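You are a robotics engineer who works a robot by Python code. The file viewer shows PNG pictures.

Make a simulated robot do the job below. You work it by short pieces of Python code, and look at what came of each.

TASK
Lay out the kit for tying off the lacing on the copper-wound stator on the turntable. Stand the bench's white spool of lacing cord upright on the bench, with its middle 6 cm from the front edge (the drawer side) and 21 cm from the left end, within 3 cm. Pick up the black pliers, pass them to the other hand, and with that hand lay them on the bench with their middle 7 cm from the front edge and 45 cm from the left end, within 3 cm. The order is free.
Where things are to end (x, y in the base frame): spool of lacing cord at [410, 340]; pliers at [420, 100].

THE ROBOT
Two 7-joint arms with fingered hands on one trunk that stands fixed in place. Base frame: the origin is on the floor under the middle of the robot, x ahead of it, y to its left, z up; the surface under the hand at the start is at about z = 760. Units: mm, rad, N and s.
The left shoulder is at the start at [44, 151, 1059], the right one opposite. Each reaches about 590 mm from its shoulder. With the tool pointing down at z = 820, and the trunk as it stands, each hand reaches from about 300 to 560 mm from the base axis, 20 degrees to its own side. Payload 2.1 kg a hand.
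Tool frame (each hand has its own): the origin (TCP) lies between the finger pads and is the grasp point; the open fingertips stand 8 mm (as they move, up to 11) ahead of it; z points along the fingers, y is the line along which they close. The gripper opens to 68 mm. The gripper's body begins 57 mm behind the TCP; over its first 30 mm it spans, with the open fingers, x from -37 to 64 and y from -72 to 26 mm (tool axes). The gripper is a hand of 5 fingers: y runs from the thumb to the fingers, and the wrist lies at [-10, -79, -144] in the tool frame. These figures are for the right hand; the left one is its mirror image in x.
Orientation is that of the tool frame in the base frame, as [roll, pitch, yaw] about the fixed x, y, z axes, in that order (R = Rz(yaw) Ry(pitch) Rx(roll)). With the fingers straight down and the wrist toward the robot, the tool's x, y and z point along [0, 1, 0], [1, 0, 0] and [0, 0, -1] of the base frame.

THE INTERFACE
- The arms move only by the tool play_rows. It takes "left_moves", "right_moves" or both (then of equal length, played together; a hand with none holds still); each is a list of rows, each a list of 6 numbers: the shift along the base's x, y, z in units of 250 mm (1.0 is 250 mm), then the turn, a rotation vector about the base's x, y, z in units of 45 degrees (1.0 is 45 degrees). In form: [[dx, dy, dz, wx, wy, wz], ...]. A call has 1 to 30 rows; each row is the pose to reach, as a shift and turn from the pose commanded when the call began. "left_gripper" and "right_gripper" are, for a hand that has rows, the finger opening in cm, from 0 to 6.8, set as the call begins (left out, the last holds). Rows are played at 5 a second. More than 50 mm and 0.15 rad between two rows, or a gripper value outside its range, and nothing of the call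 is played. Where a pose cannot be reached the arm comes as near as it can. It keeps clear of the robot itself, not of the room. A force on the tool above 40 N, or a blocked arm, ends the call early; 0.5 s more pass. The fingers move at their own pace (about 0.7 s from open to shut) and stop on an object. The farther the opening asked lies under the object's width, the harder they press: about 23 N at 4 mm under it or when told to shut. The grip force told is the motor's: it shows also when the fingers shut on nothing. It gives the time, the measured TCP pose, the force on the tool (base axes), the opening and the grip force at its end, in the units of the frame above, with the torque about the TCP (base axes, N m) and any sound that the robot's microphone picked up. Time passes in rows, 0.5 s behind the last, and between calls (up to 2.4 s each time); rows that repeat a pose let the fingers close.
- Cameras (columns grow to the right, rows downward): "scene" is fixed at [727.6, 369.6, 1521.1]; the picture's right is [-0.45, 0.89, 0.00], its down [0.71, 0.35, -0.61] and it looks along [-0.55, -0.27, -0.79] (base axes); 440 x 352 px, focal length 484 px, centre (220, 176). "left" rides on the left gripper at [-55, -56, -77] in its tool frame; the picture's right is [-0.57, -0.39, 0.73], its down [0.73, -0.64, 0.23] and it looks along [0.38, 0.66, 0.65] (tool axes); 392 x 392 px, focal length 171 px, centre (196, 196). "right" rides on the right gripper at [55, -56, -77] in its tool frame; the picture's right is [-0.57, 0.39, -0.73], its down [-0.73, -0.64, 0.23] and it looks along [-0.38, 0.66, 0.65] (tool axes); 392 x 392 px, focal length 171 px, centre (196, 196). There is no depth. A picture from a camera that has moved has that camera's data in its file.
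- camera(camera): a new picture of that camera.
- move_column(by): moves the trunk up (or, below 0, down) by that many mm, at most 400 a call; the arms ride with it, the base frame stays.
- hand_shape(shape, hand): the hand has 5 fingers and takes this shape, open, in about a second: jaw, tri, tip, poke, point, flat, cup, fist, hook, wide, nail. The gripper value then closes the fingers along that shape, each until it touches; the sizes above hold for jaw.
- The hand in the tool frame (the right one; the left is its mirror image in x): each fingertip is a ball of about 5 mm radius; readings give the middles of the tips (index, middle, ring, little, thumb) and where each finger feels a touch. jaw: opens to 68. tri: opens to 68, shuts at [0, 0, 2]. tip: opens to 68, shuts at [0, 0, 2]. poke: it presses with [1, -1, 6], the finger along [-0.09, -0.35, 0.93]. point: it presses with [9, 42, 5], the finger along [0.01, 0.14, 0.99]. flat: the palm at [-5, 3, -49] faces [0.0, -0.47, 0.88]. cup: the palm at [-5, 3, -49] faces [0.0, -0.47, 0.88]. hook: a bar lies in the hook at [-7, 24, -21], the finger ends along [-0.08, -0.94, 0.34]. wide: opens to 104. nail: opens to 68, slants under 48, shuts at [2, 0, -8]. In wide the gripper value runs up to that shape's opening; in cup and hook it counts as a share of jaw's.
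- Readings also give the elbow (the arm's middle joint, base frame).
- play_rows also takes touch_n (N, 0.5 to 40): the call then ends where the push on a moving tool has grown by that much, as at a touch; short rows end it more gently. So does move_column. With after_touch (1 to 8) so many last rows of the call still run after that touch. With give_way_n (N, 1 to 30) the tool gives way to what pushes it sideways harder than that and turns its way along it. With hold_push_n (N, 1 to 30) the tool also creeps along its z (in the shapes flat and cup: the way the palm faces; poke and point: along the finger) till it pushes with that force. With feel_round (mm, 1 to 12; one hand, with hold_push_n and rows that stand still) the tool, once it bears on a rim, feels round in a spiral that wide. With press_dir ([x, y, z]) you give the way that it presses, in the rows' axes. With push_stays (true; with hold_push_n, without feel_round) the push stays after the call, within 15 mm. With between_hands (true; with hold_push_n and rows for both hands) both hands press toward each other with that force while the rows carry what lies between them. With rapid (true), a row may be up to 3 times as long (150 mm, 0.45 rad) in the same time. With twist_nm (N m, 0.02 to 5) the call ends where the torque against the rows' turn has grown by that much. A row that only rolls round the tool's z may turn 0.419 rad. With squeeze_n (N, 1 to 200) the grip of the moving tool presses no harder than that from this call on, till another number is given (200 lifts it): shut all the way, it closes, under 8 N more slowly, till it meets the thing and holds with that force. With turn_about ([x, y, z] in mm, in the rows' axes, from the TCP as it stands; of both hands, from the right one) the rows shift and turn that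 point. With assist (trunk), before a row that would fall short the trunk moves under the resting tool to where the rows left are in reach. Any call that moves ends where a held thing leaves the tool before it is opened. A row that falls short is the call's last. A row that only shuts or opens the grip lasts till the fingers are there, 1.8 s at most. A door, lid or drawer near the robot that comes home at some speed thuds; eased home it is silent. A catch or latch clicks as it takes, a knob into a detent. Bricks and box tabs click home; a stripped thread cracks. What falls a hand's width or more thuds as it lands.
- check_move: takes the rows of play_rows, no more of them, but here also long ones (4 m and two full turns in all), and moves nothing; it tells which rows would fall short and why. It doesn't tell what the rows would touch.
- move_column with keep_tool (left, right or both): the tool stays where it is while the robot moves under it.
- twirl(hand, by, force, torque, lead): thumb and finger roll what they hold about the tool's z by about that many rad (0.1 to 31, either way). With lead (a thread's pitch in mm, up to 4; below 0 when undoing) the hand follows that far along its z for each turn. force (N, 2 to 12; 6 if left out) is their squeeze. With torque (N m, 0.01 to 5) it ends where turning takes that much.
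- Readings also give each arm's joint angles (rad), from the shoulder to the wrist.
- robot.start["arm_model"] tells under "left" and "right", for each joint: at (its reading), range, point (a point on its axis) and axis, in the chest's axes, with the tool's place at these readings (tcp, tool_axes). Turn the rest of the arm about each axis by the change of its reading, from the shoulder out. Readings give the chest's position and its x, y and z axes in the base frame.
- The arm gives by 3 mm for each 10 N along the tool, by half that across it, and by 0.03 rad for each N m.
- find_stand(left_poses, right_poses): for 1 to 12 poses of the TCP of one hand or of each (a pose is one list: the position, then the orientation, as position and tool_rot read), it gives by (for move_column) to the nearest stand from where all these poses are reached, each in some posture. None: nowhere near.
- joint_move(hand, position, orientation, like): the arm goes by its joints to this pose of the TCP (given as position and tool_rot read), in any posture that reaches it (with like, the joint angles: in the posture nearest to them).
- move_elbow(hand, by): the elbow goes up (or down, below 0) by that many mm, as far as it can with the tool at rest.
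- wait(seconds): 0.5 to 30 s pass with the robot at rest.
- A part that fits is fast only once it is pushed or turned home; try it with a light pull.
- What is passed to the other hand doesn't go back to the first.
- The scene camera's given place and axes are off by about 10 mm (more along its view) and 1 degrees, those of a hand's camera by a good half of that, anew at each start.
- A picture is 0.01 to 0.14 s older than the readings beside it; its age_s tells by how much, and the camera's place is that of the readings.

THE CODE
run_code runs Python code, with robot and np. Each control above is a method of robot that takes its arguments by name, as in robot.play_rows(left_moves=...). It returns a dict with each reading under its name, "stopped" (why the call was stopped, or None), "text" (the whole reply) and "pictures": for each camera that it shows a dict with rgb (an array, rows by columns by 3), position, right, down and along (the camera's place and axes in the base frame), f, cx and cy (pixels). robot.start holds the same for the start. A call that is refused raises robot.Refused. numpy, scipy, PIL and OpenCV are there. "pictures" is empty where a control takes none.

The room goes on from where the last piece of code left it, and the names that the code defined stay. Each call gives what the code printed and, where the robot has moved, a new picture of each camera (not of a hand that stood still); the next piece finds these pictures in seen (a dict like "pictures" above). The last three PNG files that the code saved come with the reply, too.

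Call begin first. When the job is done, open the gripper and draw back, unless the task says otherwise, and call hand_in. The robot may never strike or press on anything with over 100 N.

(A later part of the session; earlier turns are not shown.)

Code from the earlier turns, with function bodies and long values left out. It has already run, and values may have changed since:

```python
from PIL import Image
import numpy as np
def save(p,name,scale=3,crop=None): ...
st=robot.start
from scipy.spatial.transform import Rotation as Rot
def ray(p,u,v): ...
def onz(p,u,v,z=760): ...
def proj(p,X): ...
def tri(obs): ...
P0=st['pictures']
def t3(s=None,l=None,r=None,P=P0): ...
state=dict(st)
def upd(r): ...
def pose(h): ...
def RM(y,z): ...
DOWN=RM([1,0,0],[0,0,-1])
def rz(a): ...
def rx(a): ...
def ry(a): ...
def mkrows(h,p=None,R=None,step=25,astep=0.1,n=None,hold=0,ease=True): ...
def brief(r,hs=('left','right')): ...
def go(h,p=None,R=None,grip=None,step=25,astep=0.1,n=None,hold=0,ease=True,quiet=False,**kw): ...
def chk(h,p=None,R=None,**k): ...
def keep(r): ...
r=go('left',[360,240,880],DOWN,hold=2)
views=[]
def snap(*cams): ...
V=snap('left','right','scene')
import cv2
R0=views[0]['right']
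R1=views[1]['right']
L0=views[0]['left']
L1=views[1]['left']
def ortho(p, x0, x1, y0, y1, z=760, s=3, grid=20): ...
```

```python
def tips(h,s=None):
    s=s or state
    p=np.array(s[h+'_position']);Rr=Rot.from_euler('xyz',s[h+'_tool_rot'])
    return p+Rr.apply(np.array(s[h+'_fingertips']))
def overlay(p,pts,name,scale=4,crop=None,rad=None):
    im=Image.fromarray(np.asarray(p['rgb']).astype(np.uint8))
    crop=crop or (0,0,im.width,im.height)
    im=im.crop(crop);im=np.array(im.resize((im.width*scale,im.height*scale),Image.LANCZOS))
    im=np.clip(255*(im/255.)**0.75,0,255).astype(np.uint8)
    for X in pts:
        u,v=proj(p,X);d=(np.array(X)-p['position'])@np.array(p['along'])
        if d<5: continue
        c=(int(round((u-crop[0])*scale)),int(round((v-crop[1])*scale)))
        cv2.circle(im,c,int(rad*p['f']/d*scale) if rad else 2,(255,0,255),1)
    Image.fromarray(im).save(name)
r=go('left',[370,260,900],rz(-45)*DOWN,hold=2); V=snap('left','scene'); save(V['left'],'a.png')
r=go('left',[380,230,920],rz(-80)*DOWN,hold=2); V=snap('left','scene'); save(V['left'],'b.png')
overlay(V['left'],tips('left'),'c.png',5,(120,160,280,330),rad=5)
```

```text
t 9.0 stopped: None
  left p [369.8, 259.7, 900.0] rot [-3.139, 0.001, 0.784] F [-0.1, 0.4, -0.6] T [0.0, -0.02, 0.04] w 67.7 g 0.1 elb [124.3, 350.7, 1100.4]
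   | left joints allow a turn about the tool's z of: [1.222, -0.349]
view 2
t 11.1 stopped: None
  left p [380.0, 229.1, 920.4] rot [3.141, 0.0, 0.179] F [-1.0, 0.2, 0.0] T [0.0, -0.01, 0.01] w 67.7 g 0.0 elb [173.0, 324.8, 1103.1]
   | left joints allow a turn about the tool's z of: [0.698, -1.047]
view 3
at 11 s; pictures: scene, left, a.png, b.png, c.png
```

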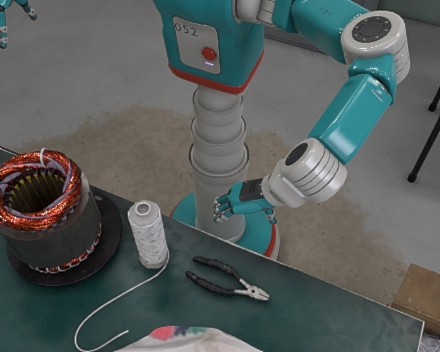

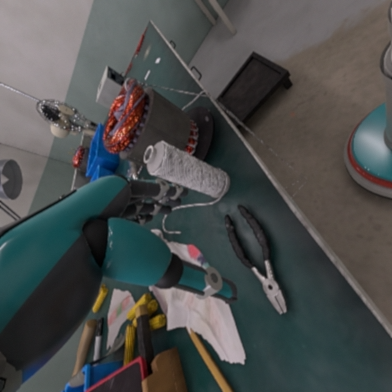

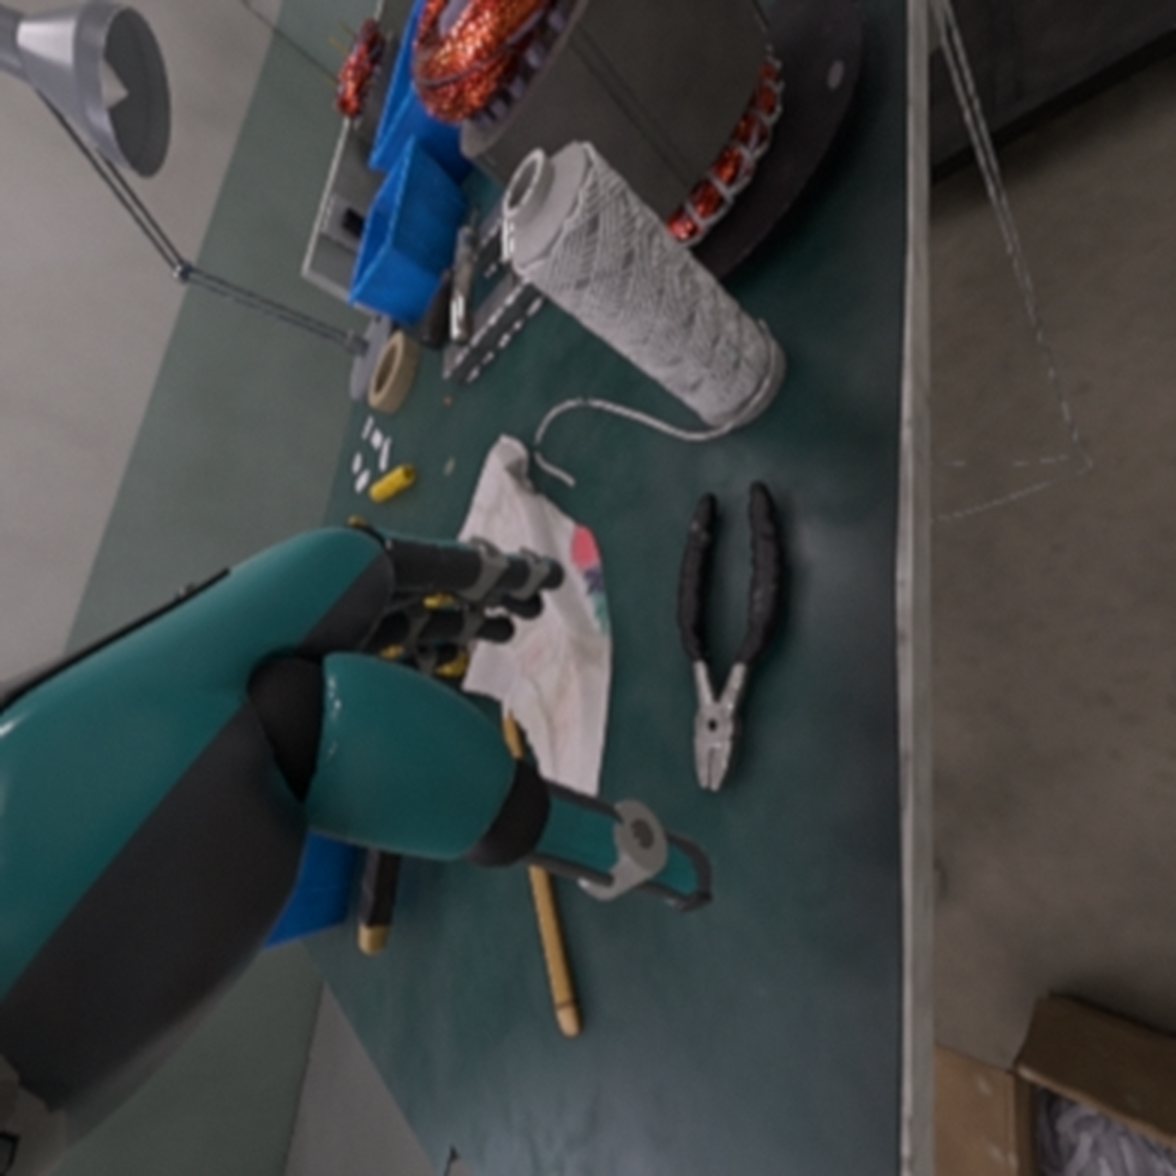

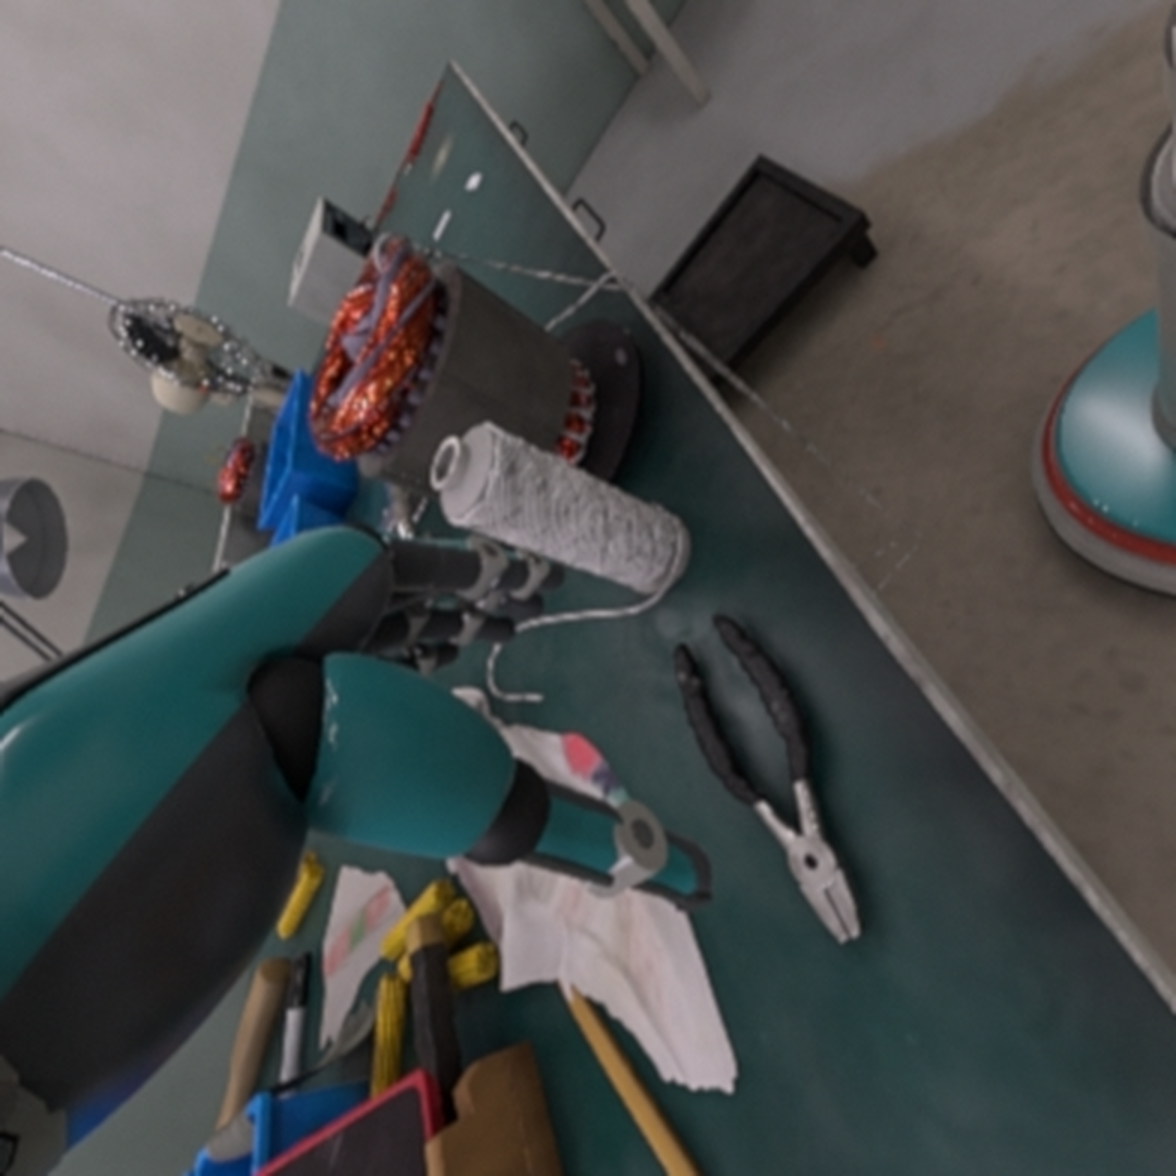

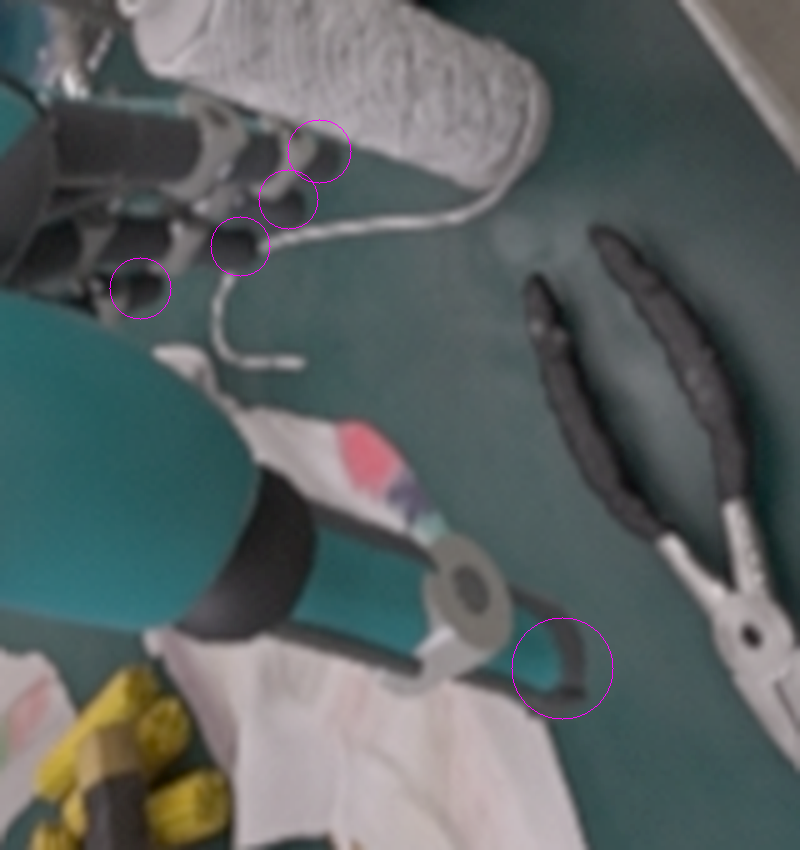

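```python
from scipy.optimize import least_squares
OBS={ # name: list of (view,cam,u,v)
'pivot':[(0,'left',797/3,550/3),(1,'left',150+307/4,858/4),(2,'left',712/3,724/3),(3,'left',810/3,862/3),(0,'scene',759/3,873/3)],
'tip':[(0,'left',769/3,581/3),(1,'left',150+262/4,915/4),(2,'left',709/3,789/3),(3,'left',849/3,938/3),(0,'scene',806/3,892/3)],
'h1':[(0,'left',964/3,411/3),(1,'left',150+620/4,597/4),(2,'left',758/3,486/3),(3,'left',721/3,620/3),(0,'scene',583/3,777/3),(0,'right',113/3,508/3)],
'h2':[(0,'left',923/3,393/3),(1,'left',150+541/4,555/4),(2,'left',709/3,498/3),(3,'left',682/3,649/3),(0,'scene',560/3,820/3),(0,'right',160/3,481/3)],
'cord':[(0,'left',830/3,286/3),(1,'left',150+394/4,350/4),(2,'left',574/3,484/3),(3,'left',541/3,697/3),(0,'scene',385/3,993/3),(0,'right',358/3,442/3),(1,'right',225/4,20+126/4)],
'top':[(0,'left',978/3,45/3),(2,'left',526/3,181/3),(3,'left',445/3,463/3),(0,'scene',428/3,624/3),(0,'right',343/3,497/3)],
'mark':[(2,'left',836/3,74/3),(3,'left',621/3,356/3),(0,'right',377/3,803/3),(1,'right',197/4,20+575/4),(0,'scene',295/3,594/3)],
'rag':[(0,'left',682/3,552/3),(1,'left',150+148/4,826/4),(3,'left',733/3,1090/3)],
'stick':[(0,'left',615/3,643/3),(2,'left',570/3,1035/3)],
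'chip':[(0,'left',672/3,254/3),(1,'left',150+173/4,308/4),(0,'right',484/3,328/3),(1,'right',472/4,20+68/4)],
'spot':[(0,'left',727/3,158/3),(1,'left',150+257/4,147/4),(2,'left',450/3,466/3),(0,'right',543/3,404/3)],
'dot':[(0,'left',769/3,52/3),(2,'left',448/3,401/3),(0,'right',604/3,457/3)],
'yel':[(0,'left',660/3,135/3),(1,'left',150+167/4,118/4),(2,'left',393/3,483/3),(0,'right',599/3,361/3),(1,'right',670/4,20+175/4)],
'lampj':[(2,'left',182/3,271/3),(0,'right',908/3,380/3)],
'chip2':[(3,'left',474/3,181/3),(0,'right',795/3,1071/3),(1,'right',235,310)],
'corner':[(1,'left',156,353),(0,'scene',1272/3,965/3)],
}
def corr(p,x):
    A=np.c_[p['right'],p['down'],p['along']].astype(float)
    U,_,Vt=np.linalg.svd(A);A=U@Vt
    q=dict(p);q['position']=np.array(p['position'])+A@x[:3]
    B=A@Rot.from_rotvec(x[3:6]).as_matrix()
    q['right'],q['down'],q['along']=B[:,0],B[:,1],B[:,2]
    return q
names=list(OBS);CI={'left':0,'right':1,'scene':2}
X0=np.array([tri([(views[v][c],u,w) for v,c,u,w in OBS[n]])[0] for n in names])
# scene: known fingertips
SF=[(0,'left',0,910/3,513/3),(0,'left',3,985/3,516/3),(0,'left',2,956/3,528/3),(0,'right',0,318/3,371/3),(0,'right',4,400/3,262/3),(1,'left',2,1037/4,100+585/4),(1,'left',3,1066/4,100+578/4)]
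def res(z):
    cam=z[:18].reshape(3,6);X=z[18:].reshape(-1,3);out=[]
    for i,n in enumerate(names):
        for v,c,u,w in OBS[n]:
            out+=list((proj(corr(views[v][c],cam[CI[c]]),X[i])-[u,w])/0.6)
    for v,h,i,u,w in SF:
        out+=list((proj(corr(views[v]['scene'],cam[2]),tips(h,views[v]['state'])[i])-[u,w])/1.0)
    for i,(u,w) in enumerate([(120+322/5,160+153/5),(120+285/5,160+205/5),(120+238/5,160+246/5)]):
        out+=list((proj(corr(views[3]['left'],cam[0]),tips('left',views[3]['state'])[i])-[u,w])/2.0)
    out+=list(cam[:2,:3].ravel()/3)+list(cam[:2,3:].ravel()/0.008)+list(cam[2,:3]/12)+list(cam[2,3:]/0.017)
    out+=[(X[names.index('spot')][2]-760)/2,(X[names.index('cord')][2]-762)/2]
    return np.array(out)
sol=least_squares(res,np.r_[np.zeros(18),X0.ravel()],loss='soft_l1',x_scale=np.r_[np.tile([1,1,1,.005,.005,.005],3),np.ones(X0.size)])
CAM=sol.x[:18].reshape(3,6);XX=dict(zip(names,sol.x[18:].reshape(-1,3)))
for c in CI: print(c,CAM[CI[c]][:3],np.degrees(CAM[CI[c]][3:]).round(2).tolist())
for i,n in enumerate(names): print(n,XX[n],[round(float(np.linalg.norm(proj(corr(views[v][c],CAM[CI[c]]),XX[n])-[u,w])),1) for v,c,u,w in OBS[n]])
print(np.sqrt(np.mean(sol.fun**2)))
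def C(V,c): return corr(V[c],CAM[CI[c]])
Image.fromarray(ortho(C(views[2],'left'),330,520,30,370,766,s=3.5)).save('o1.png')
Image.fromarray(ortho(C(views[3],'left'),330,520,30,370,766,s=3.5)).save('o2.png')
Image.fromarray(ortho(C(views[1],'scene'),300,620,-150,580,760,s=2)).save('o3.png')
```

```text
left [ 1.  -0.8 -5.8] [0.22, 0.07, -0.72]
right [-0.5 -2.5 -5.5] [-0.08, -0.1, 0.31]
scene [-5.9  9.3 -5. ] [-0.53, -0.14, 1.37]
pivot [422.1 264.  773.8] [0.2, 0.2, 0.8, 0.5, 0.3]
tip [421.2 291.1 773.1] [0.2, 0.8, 0.3, 0.2, 0.1]
h1 [409.8 147.9 769. ] [0.5, 0.4, 1.0, 1.3, 0.4, 0.6]
h2 [438.2 148.5 768.5] [0.6, 0.2, 1.2, 0.7, 0.1, 0.1]
cord [563.7 109.6 762.8] [0.7, 0.3, 0.6, 0.7, 0.1, 0.2, 0.1]
top [429.   81.  911.5] [0.7, 2.0, 1.2, 0.7, 0.1]
mark [376.2 -70.4 779.5] [1.2, 0.9, 0.2, 0.3, 0.4]
rag [510.7 329.8 757.1] [0.7, 0.1, 0.2]
stick [484.  417.  777.1] [0.4, 0.2]
chip [776.5 131.5 762.5] [0.4, 0.3, 0.4, 0.1]
spot [789.2  37.  761.1] [0.2, 0.2, 0.5, 0.3]
dot [826.1 -55.6 763.8] [0.2, 0.2, 0.1]
yel [921.6  30.5 772.7] [0.4, 0.3, 0.3, 0.4, 0.2]
lampj [1222.9 -271.9 1038.4] [0.1, 0.1]
chip2 [ 431.3 -731.1  762.1] [0.2, 0.2, 0.2]
corner [347.  529.5 755.2] [0.4, 0.5]
0.6711283209235738
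at 11 s; pictures: o1.png, o2.png, o3.png
```

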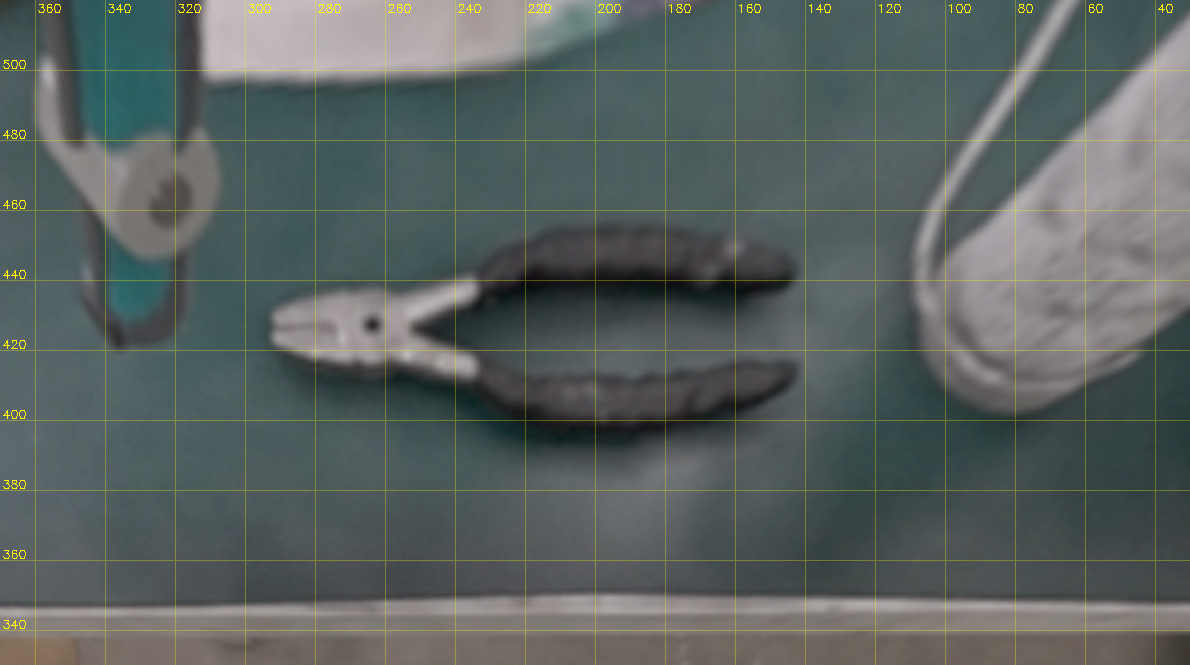

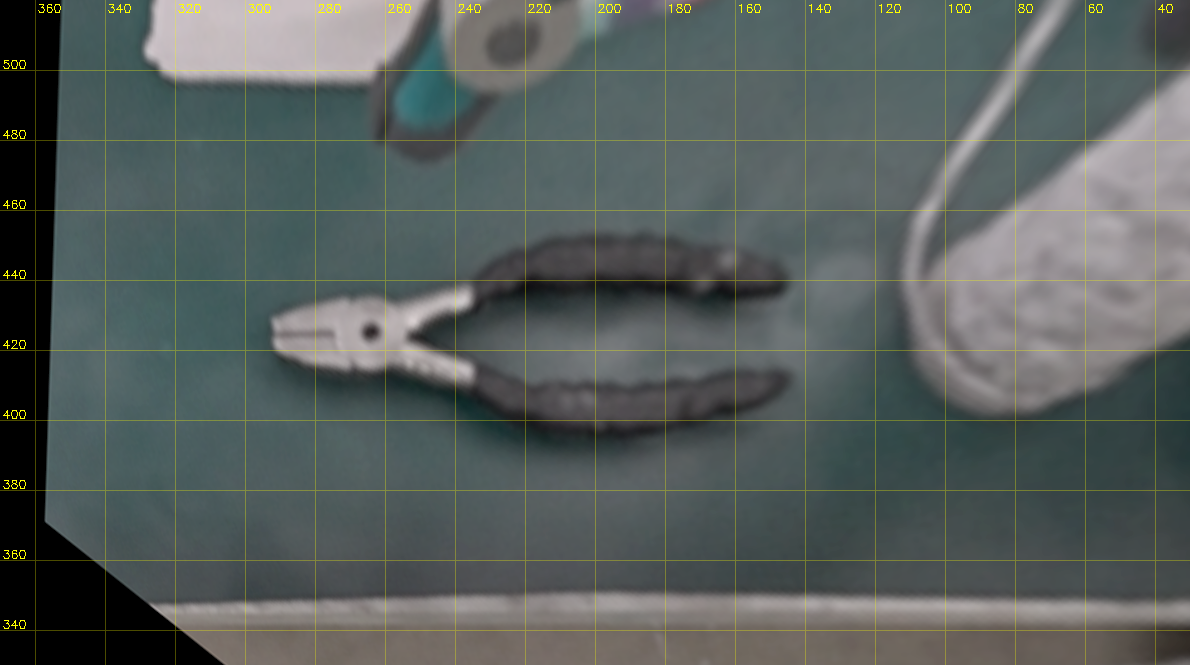

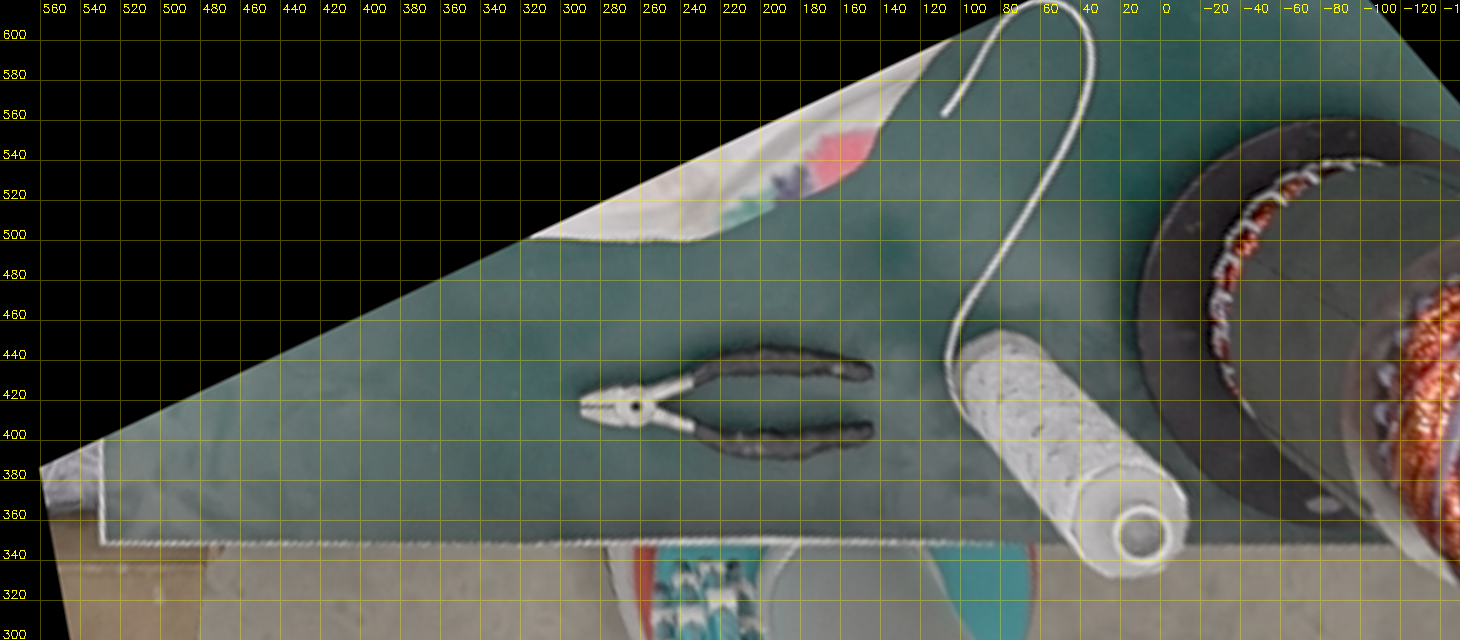

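```python
def circ(c,r,z,n=36):
    a=np.linspace(0,2*np.pi,n,endpoint=False);return list(np.c_[c[0]+r*np.cos(a),c[1]+r*np.sin(a),np.full(n,z)])
sp=(429.5,80.5)
pts=circ(sp,27,760)+circ(sp,25,897)+circ(sp,11.5,911,16)
overlay(C(views[2],'left'),pts,'a.png',7,(150,30,280,160))
overlay(C(views[0],'right'),pts,'b.png',9,(50,135,150,220))
overlay(C(views[0],'scene'),pts,'c.png',9,(110,190,190,280))
def P6(p,R): return list(map(float,p))+list(map(float,R.as_euler('xyz')))
HL=RM([1,0,0],[0,-1,0]);HR=RM([1,0,0],[0,1,0])
for nm,kw in dict(spool=dict(left_poses=[P6([429,81,878],rz(-45)*DOWN),P6([410,340,878],DOWN),P6([410,340,950],DOWN),P6([429,81,950],rz(-45)*DOWN)]),
  pick=dict(left_poses=[P6([423,210,768],DOWN)]),
  hand=dict(left_poses=[P6([400,130,980],HL)],right_poses=[P6([400,130,1015],HR)]),
  hand2=dict(left_poses=[P6([400,60,1020],HL)],right_poses=[P6([400,60,1055],HR)]),
  place=dict(right_poses=[P6([420,100,768],DOWN)]),
  place2=dict(right_poses=[P6([420,130,768],DOWN)]),
  place3=dict(right_poses=[P6([420,110,768],rz(25)*DOWN)])).items():
    print(nm,robot.find_stand(**kw)['text'])
```

```text
solution.py:74: UserWarning: Gimbal lock detected. Setting third angle to zero since it is not possible to uniquely determine all angles.
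spool by: 0.0
pick by: 0.0
hand by: 0.0
hand2 by: 0.0
place by: -200.0
place2 by: -200.0
place3 by: -200.0
at 11 s; pictures: scene, a.png, b.png, c.png
```

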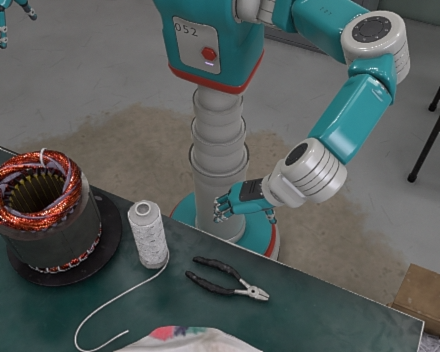

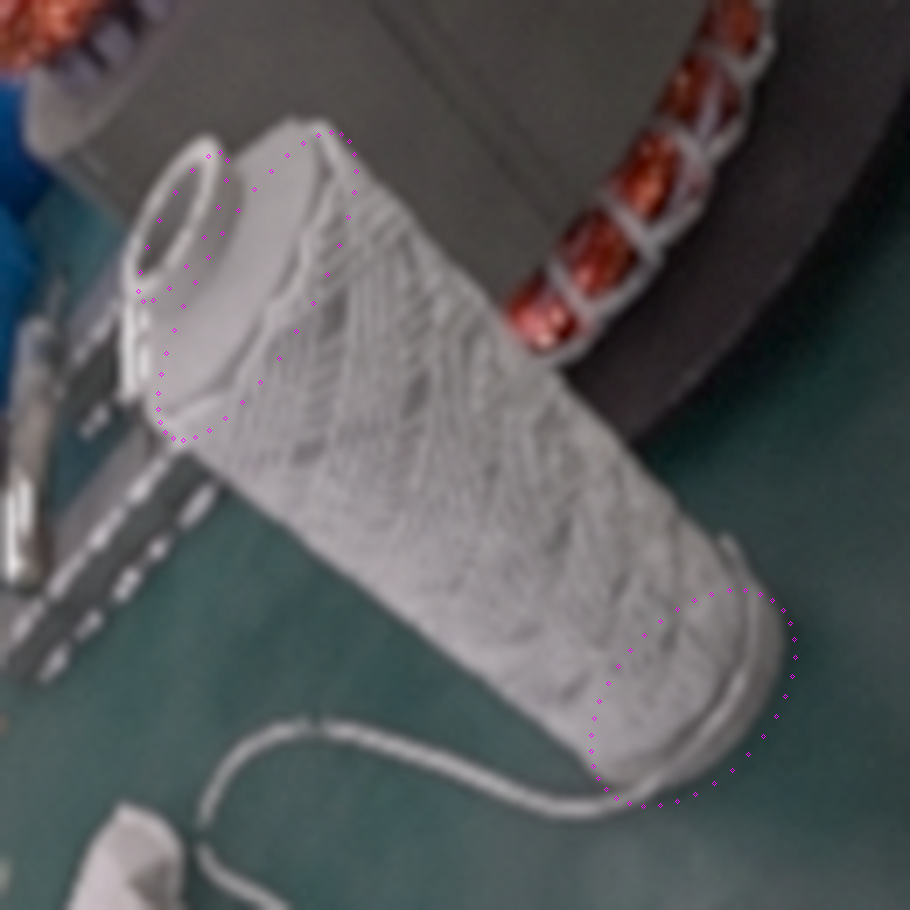

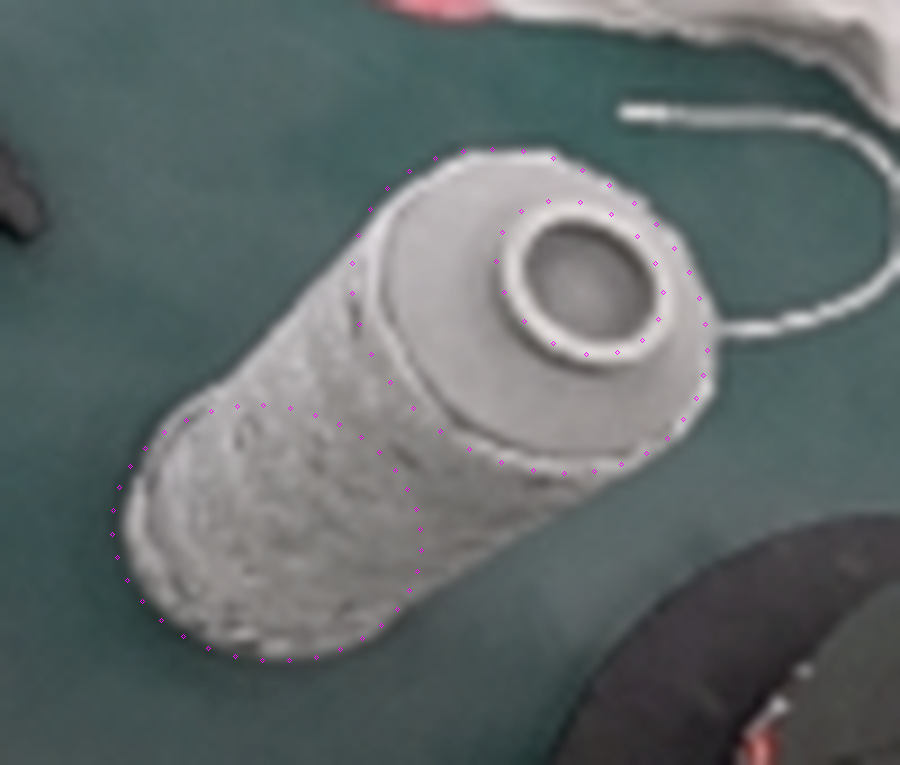

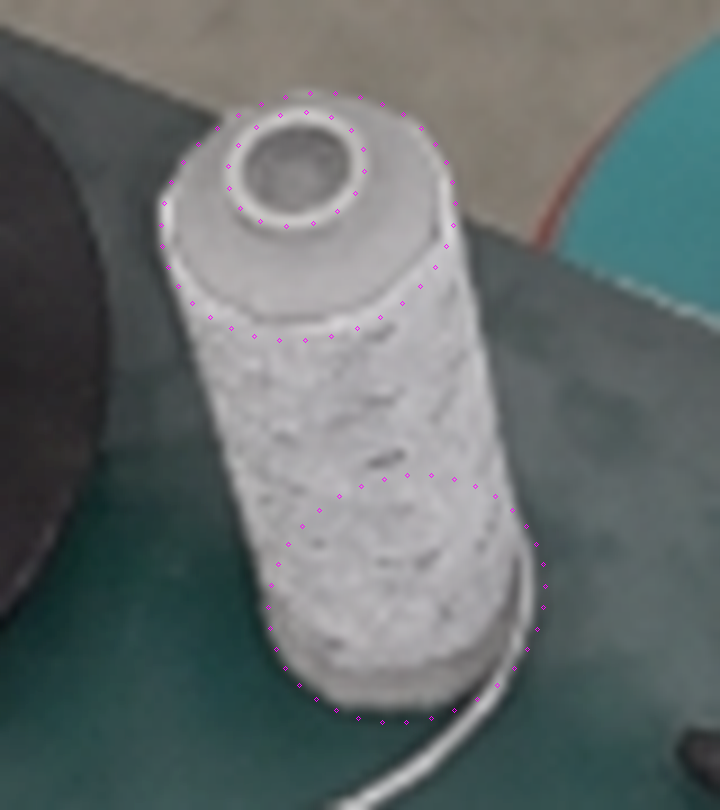

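```python
RS=rz(-60)*DOWN
spc=np.array([429.5,80,0.])
G=spc-RS.apply([1.5,0,0])
chk('left',[400,200,965],RS)
r=go('left',[400,200,965],RS)
chk('left',[G[0],G[1],945],RS)
r=go('left',[G[0],G[1],945],RS,hold=2)
V=snap('left','scene')
pts=circ(spc,25,899)+circ(spc,11.5,912,16)
overlay(C(V,'left'),pts,'a.png',4,(100,120,392,392))
overlay(C(V,'scene'),pts+list(tips('left')),'b.png',5,(40,60,260,280))
```

```text
left [400, 200, 965] -> every row is in reach
left fingertips at the last pose, as now bent (base frame): [[415.0, 165.0, 962.0], [425.0, 169.0, 961.0], [435.0, 175.0, 964.0], [442.0, 182.0, 976.0], [380.0, 234.0, 963.0]]
t 12.7 stopped: None
  left p [399.3, 200.8, 962.6] rot [3.142, -0.002, 0.523] F [0.0, 0.8, 0.8] T [0.04, 0.03, 0.02] w 67.7 g 0.0 elb [166.3, 318.3, 1129.6]
   | left joints allow a turn about the tool's z of: [0.873, -0.873]
left [np.float64(428.2009618943233), np.float64(79.25), 945] -> every row is in reach
left fingertips at the last pose, as now bent (base frame): [[444.0, 43.0, 945.0], [454.0, 48.0, 944.0], [464.0, 53.0, 947.0], [471.0, 60.0, 959.0], [409.0, 112.0, 946.0]]
t 14.7 stopped: None
  left p [428.9, 77.5, 946.6] rot [-3.14, -0.002, 0.523] F [0.0, 0.7, 0.1] T [-0.01, 0.0, -0.06] w 67.7 g 0.1 elb [221.7, 255.3, 1133.3]
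   | left joints allow a turn about the tool's z of: [0.175, -1.047]
view 4
at 15 s; pictures: scene, left, a.png, b.png
```

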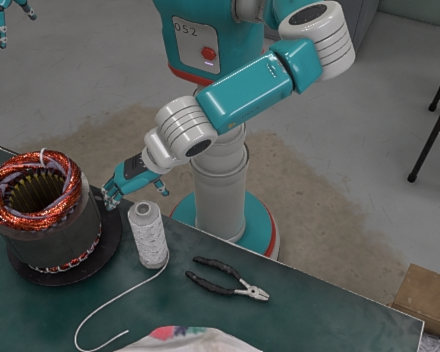

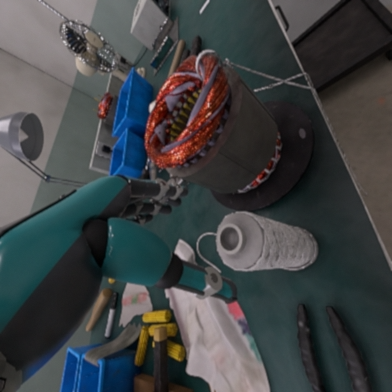

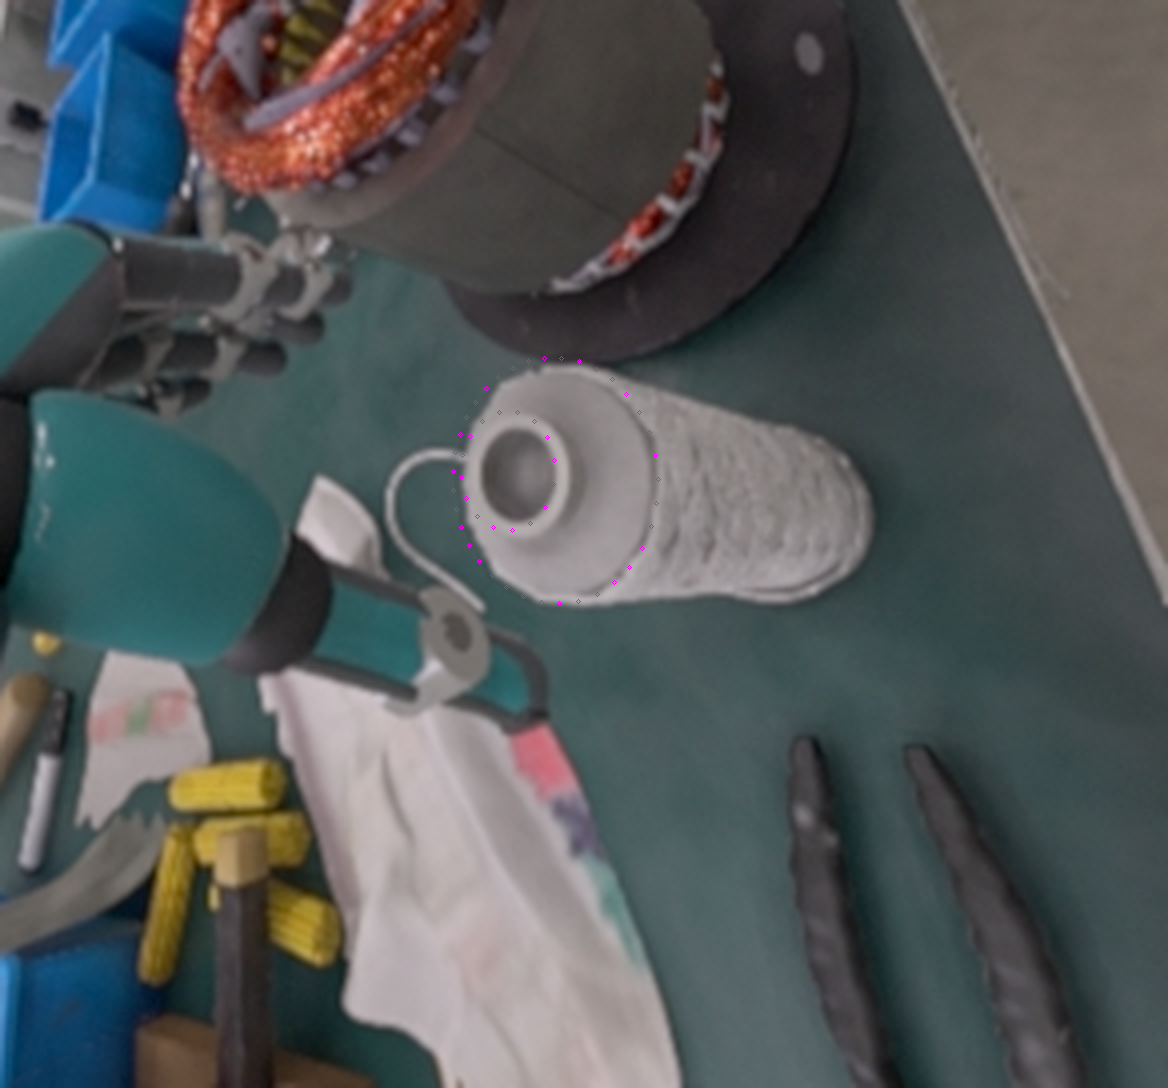

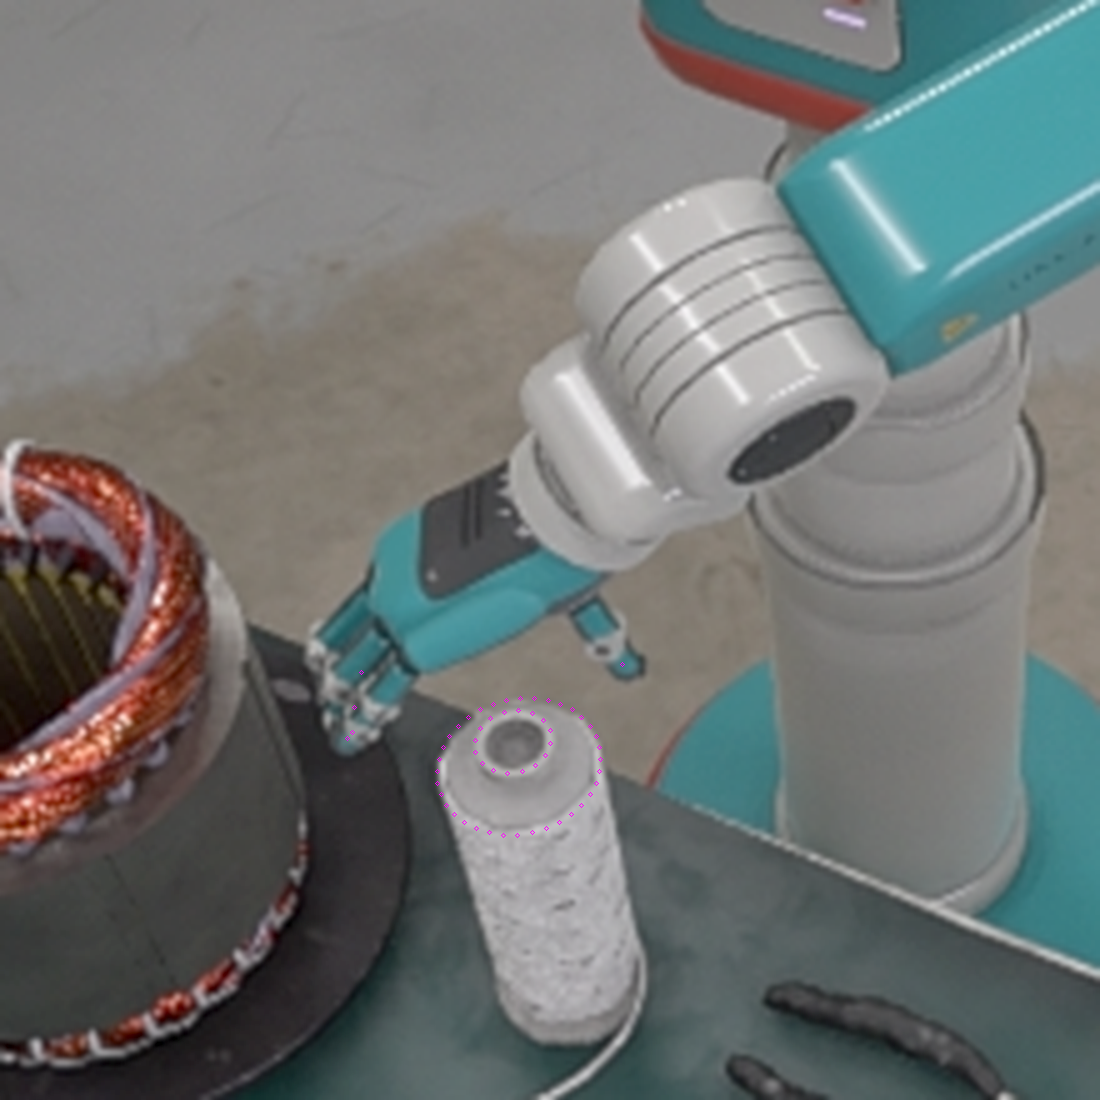

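```python
print(robot.wait(seconds=1)['text'])
r=go('left',[427.5,79.8,880],RS,step=10,hold=3,touch_n=3)
V=snap('left','scene')
overlay(C(V,'left'),circ(spc,25,899)+circ(spc,25,878),'a.png',4,(60,100,352,392))
overlay(C(V,'scene'),list(tips('left')),'b.png',5,(40,100,260,300))
```

```text
clock: 15.7
left_position: [428.9, 77.6, 946.5]
left_tool_rot: [3.141, -0.002, 0.521]
left_wrist_force: [-0.3, 0.0, -0.4]
left_mean force: [0.32, 0.16, 0.01]
left_wrist_torque: [-0.01, 0.0, 0.02]
left_width: 67.7
left_grasp_force: 0.0
left_shape: jaw
left_fingertips: [[-4.0, 37.8, 1.6], [7.0, 39.3, 3.4], [17.9, 38.6, 0.4], [28.8, 36.8, -12.5], [0.2, -38.5, 1.2]]
left_joint angles: [-0.995, 2.553, 0.956, 1.424, 2.361, -0.735, -0.583]
left_elbow: [221.7, 255.3, 1133.3]
right_position: [299.8, -202.6, 1059.1]
right_tool_rot: [-3.138, 0.001, 1.57]
right_wrist_force: [-0.1, -0.1, 0.1]
right_mean force: [-0.09, -0.06, -0.15]
right_wrist_torque: [0.02, -0.01, -0.03]
right_width: 67.9
right_grasp_force: 0.1
right_shape: jaw
right_fingertips: [[4.0, 38.0, 2.2], [-7.1, 38.7, 3.1], [-17.9, 38.9, 0.5], [-28.2, 37.4, -11.8], [0.8, -39.1, 0.9]]
right_joint angles: [1.955, 1.279, -1.086, 2.213, -1.58, 1.737, -2.234]
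right_elbow: [120.4, -352.3, 1092.0]
trunk travel left (down, up): [-300.0, 604.0]
chest position: [29.2, -1.1, 1059.4]
chest axes: [[0.9937, 0.0001, -0.1124], [0.0, 1.0, 0.0006], [0.1124, -0.0006, 0.9937]]
t 19.3 stopped: None
  left p [425.7, 79.3, 881.3] rot [3.141, -0.002, 0.521] F [0.2, 0.1, -0.6] T [-0.04, -0.02, 0.01] w 67.7 g 0.1 elb [235.3, 258.1, 1102.2]
   | left joints allow a turn about the tool's z of: [0.0, -0.175]
view 5
at 19 s; pictures: scene, left, a.png, b.png
```

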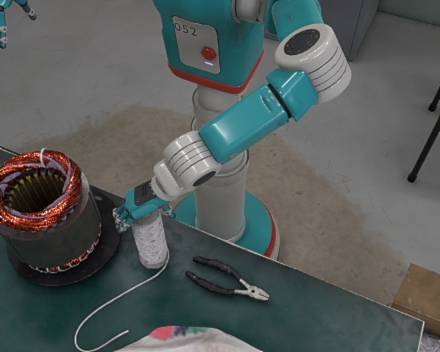

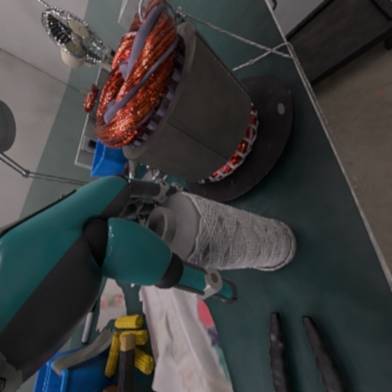

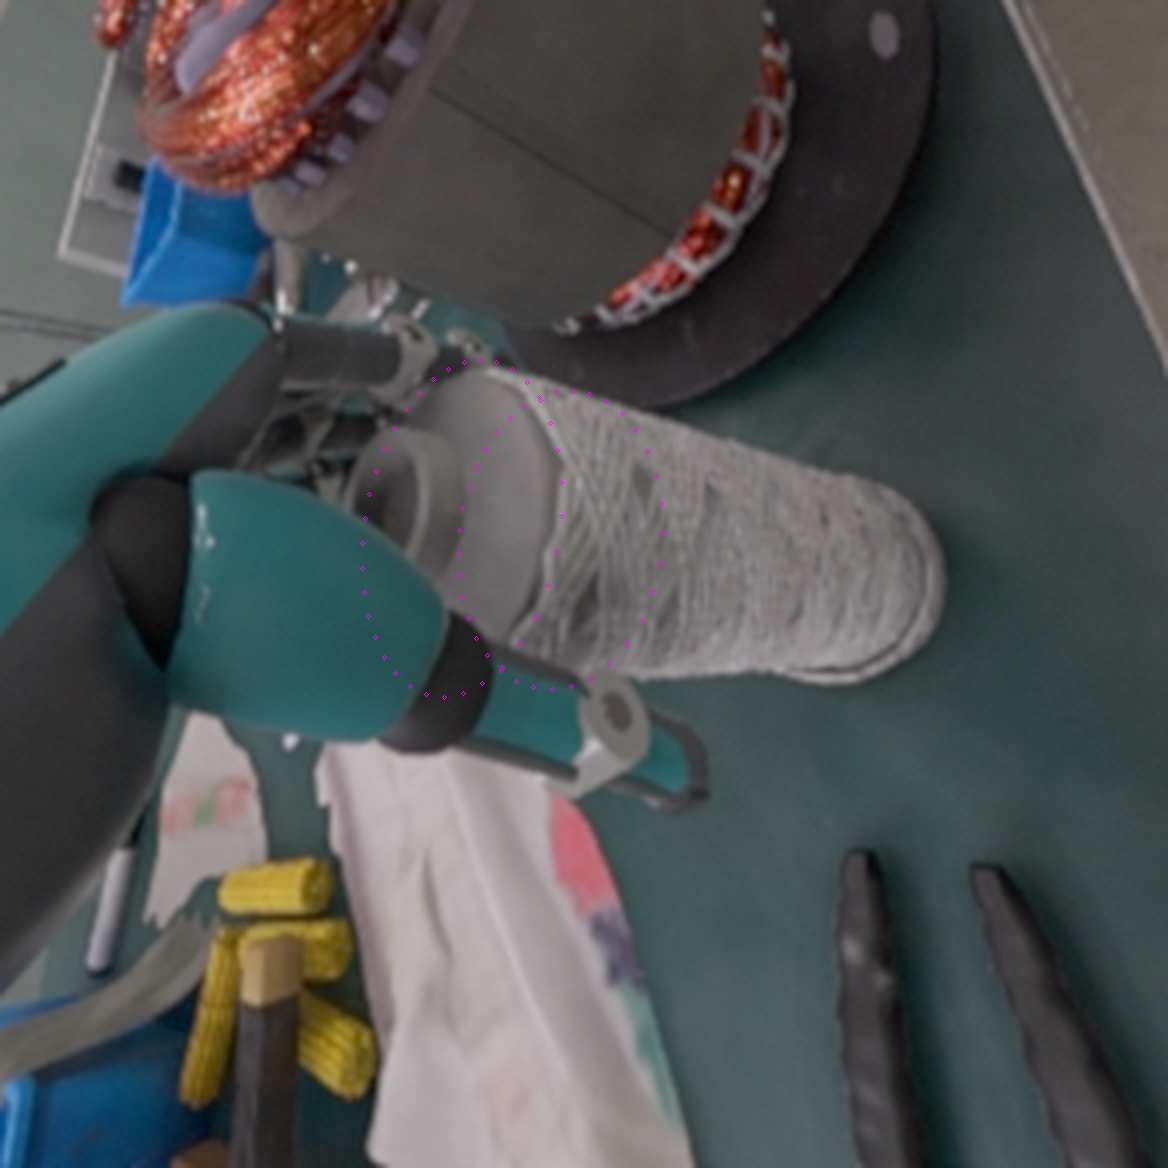

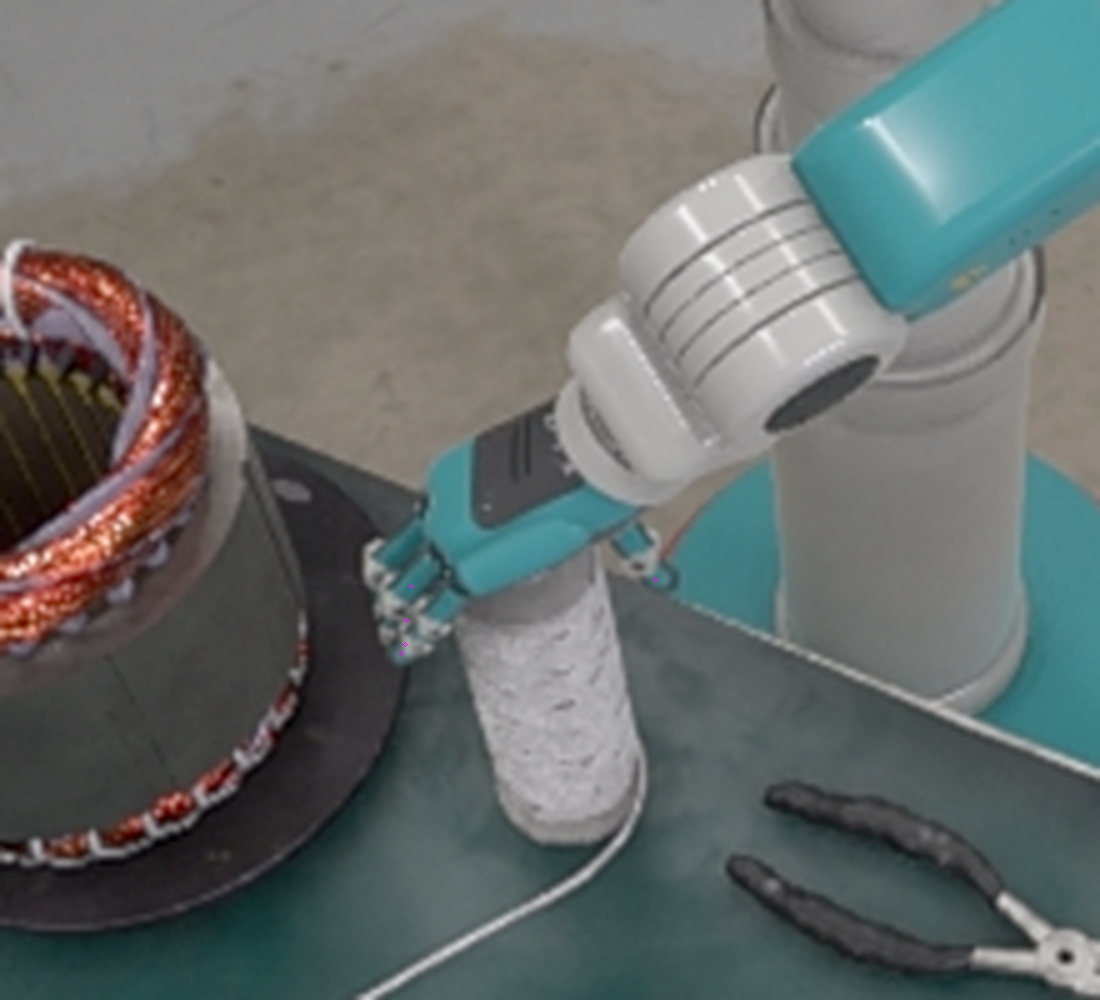

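```python
def still(h,n,grip=None,**kw):
    a={h+'_moves':[[0]*6]*n}
    if grip is not None:a[h+'_gripper']=grip
    r=upd(robot.play_rows(**a,**kw));brief(r,(h,));print('  tips',r[h+'_fingertips'],'mean',r.get(h+'_mean force'));return r
r=go('left',pose('left')[0]+[1.5,0.7,-1.5],None,n=2,hold=1)
r=still('left',8,0,squeeze_n=5)
r=still('left',4,0,squeeze_n=14)
print(r['text'])
V=snap('left','scene')
overlay(C(V,'left'),circ(spc,25,899)+circ(spc,25,760),'a.png',4,(60,100,352,392))
```

```text
t 19.9 stopped: None
  left p [426.4, 81.0, 881.8] rot [3.141, -0.002, 0.521] F [-0.2, -0.1, 0.8] T [-0.01, -0.04, -0.03] w 67.8 g 0.0 elb [230.8, 256.1, 1104.0]
   | left_touch: [[-4.2, 25.3, -20.7], -, -, -, -]
   | left joints allow a turn about the tool's z of: [0.0, -0.175]
t 22.6 stopped: None
  left p [426.4, 81.0, 881.9] rot [-3.14, -0.002, 0.521] F [1.3, 0.3, -0.3] T [0.03, 0.0, 0.0] w 47.9 g 5.3 elb [230.8, 256.1, 1104.0]
   | left_touch: [[-4.3, 24.0, -22.2], [6.8, 24.4, 2.7], -, -, [0.1, -22.0, 1.3]]
   | left joints allow a turn about the tool's z of: [0.0, -0.175]
  tips [[-3.9, 34.8, 3.0], [7.0, 27.9, 2.2], [18.4, 25.7, 0.3], [27.7, 29.2, -8.0], [-0.6, -25.1, 1.1]] mean [-0.01, -0.43, 0.42]
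t 23.6 stopped: None
  left p [426.3, 81.0, 882.3] rot [-3.137, -0.002, 0.52] F [-0.5, -0.3, 1.7] T [0.07, 0.02, -0.01] w 42.6 g 14.0 elb [230.8, 256.1, 1104.0]
   | left_touch: [[-4.2, 23.4, -21.0], [8.2, 24.1, 3.4], -, -, [0.3, -21.9, 2.2]]
   | left joints allow a turn about the tool's z of: [0.0, -0.175]
  tips [[-3.0, 33.1, 4.1], [7.4, 27.4, 3.3], [18.4, 25.7, 0.3], [27.7, 29.2, -8.0], [-0.6, -25.1, 1.1]] mean [-0.04, -0.09, 1.49]
clock: 23.6
left_position: [426.3, 81.0, 882.3]
left_tool_rot: [-3.137, -0.002, 0.52]
left_wrist_force: [-0.5, -0.3, 1.7]
left_mean force: [-0.04, -0.09, 1.49]
left_wrist_torque: [0.07, 0.02, -0.01]
left_width: 42.6
left_grasp_force: 14.0
left_shape: jaw
left_fingertips: [[-3.0, 33.1, 4.1], [7.4, 27.4, 3.3], [18.4, 25.7, 0.3], [27.7, 29.2, -8.0], [-0.6, -25.1, 1.1]]
left_touch: [[-4.2, 23.4, -21.0], [8.2, 24.1, 3.4], -, -, [0.3, -21.9, 2.2]]
left_joint angles: [-1.157, 2.545, 0.922, 1.445, 2.3, -0.572, -0.627]
left_elbow: [230.8, 256.1, 1104.0]
right_position: [299.7, -202.7, 1059.1]
right_tool_rot: [-3.138, 0.001, 1.57]
right_wrist_force: [-0.1, -0.3, -0.8]
right_mean force: [-0.21, -0.21, -0.04]
right_wrist_torque: [0.03, -0.02, -0.04]
right_width: 67.9
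right_grasp_force: 0.1
right_shape: jaw
right_fingertips: [[4.0, 38.0, 2.2], [-7.1, 38.7, 3.1], [-17.9, 38.9, 0.5], [-28.2, 37.4, -11.8], [0.8, -39.1, 0.9]]
right_joint angles: [1.955, 1.278, -1.087, 2.211, -1.581, 1.737, -2.234]
right_elbow: [120.4, -352.3, 1092.0]
left joints allow a turn about the tool's z of: [0.0, -0.175]
trunk travel left (down, up): [-300.0, 604.0]
chest position: [28.9, -1.2, 1059.4]
chest axes: [[0.9937, 0.0001, -0.1121], [0.0, 1.0, 0.0007], [0.1121, -0.0007, 0.9937]]
view 6
at 24 s; pictures: scene, left, a.png
```

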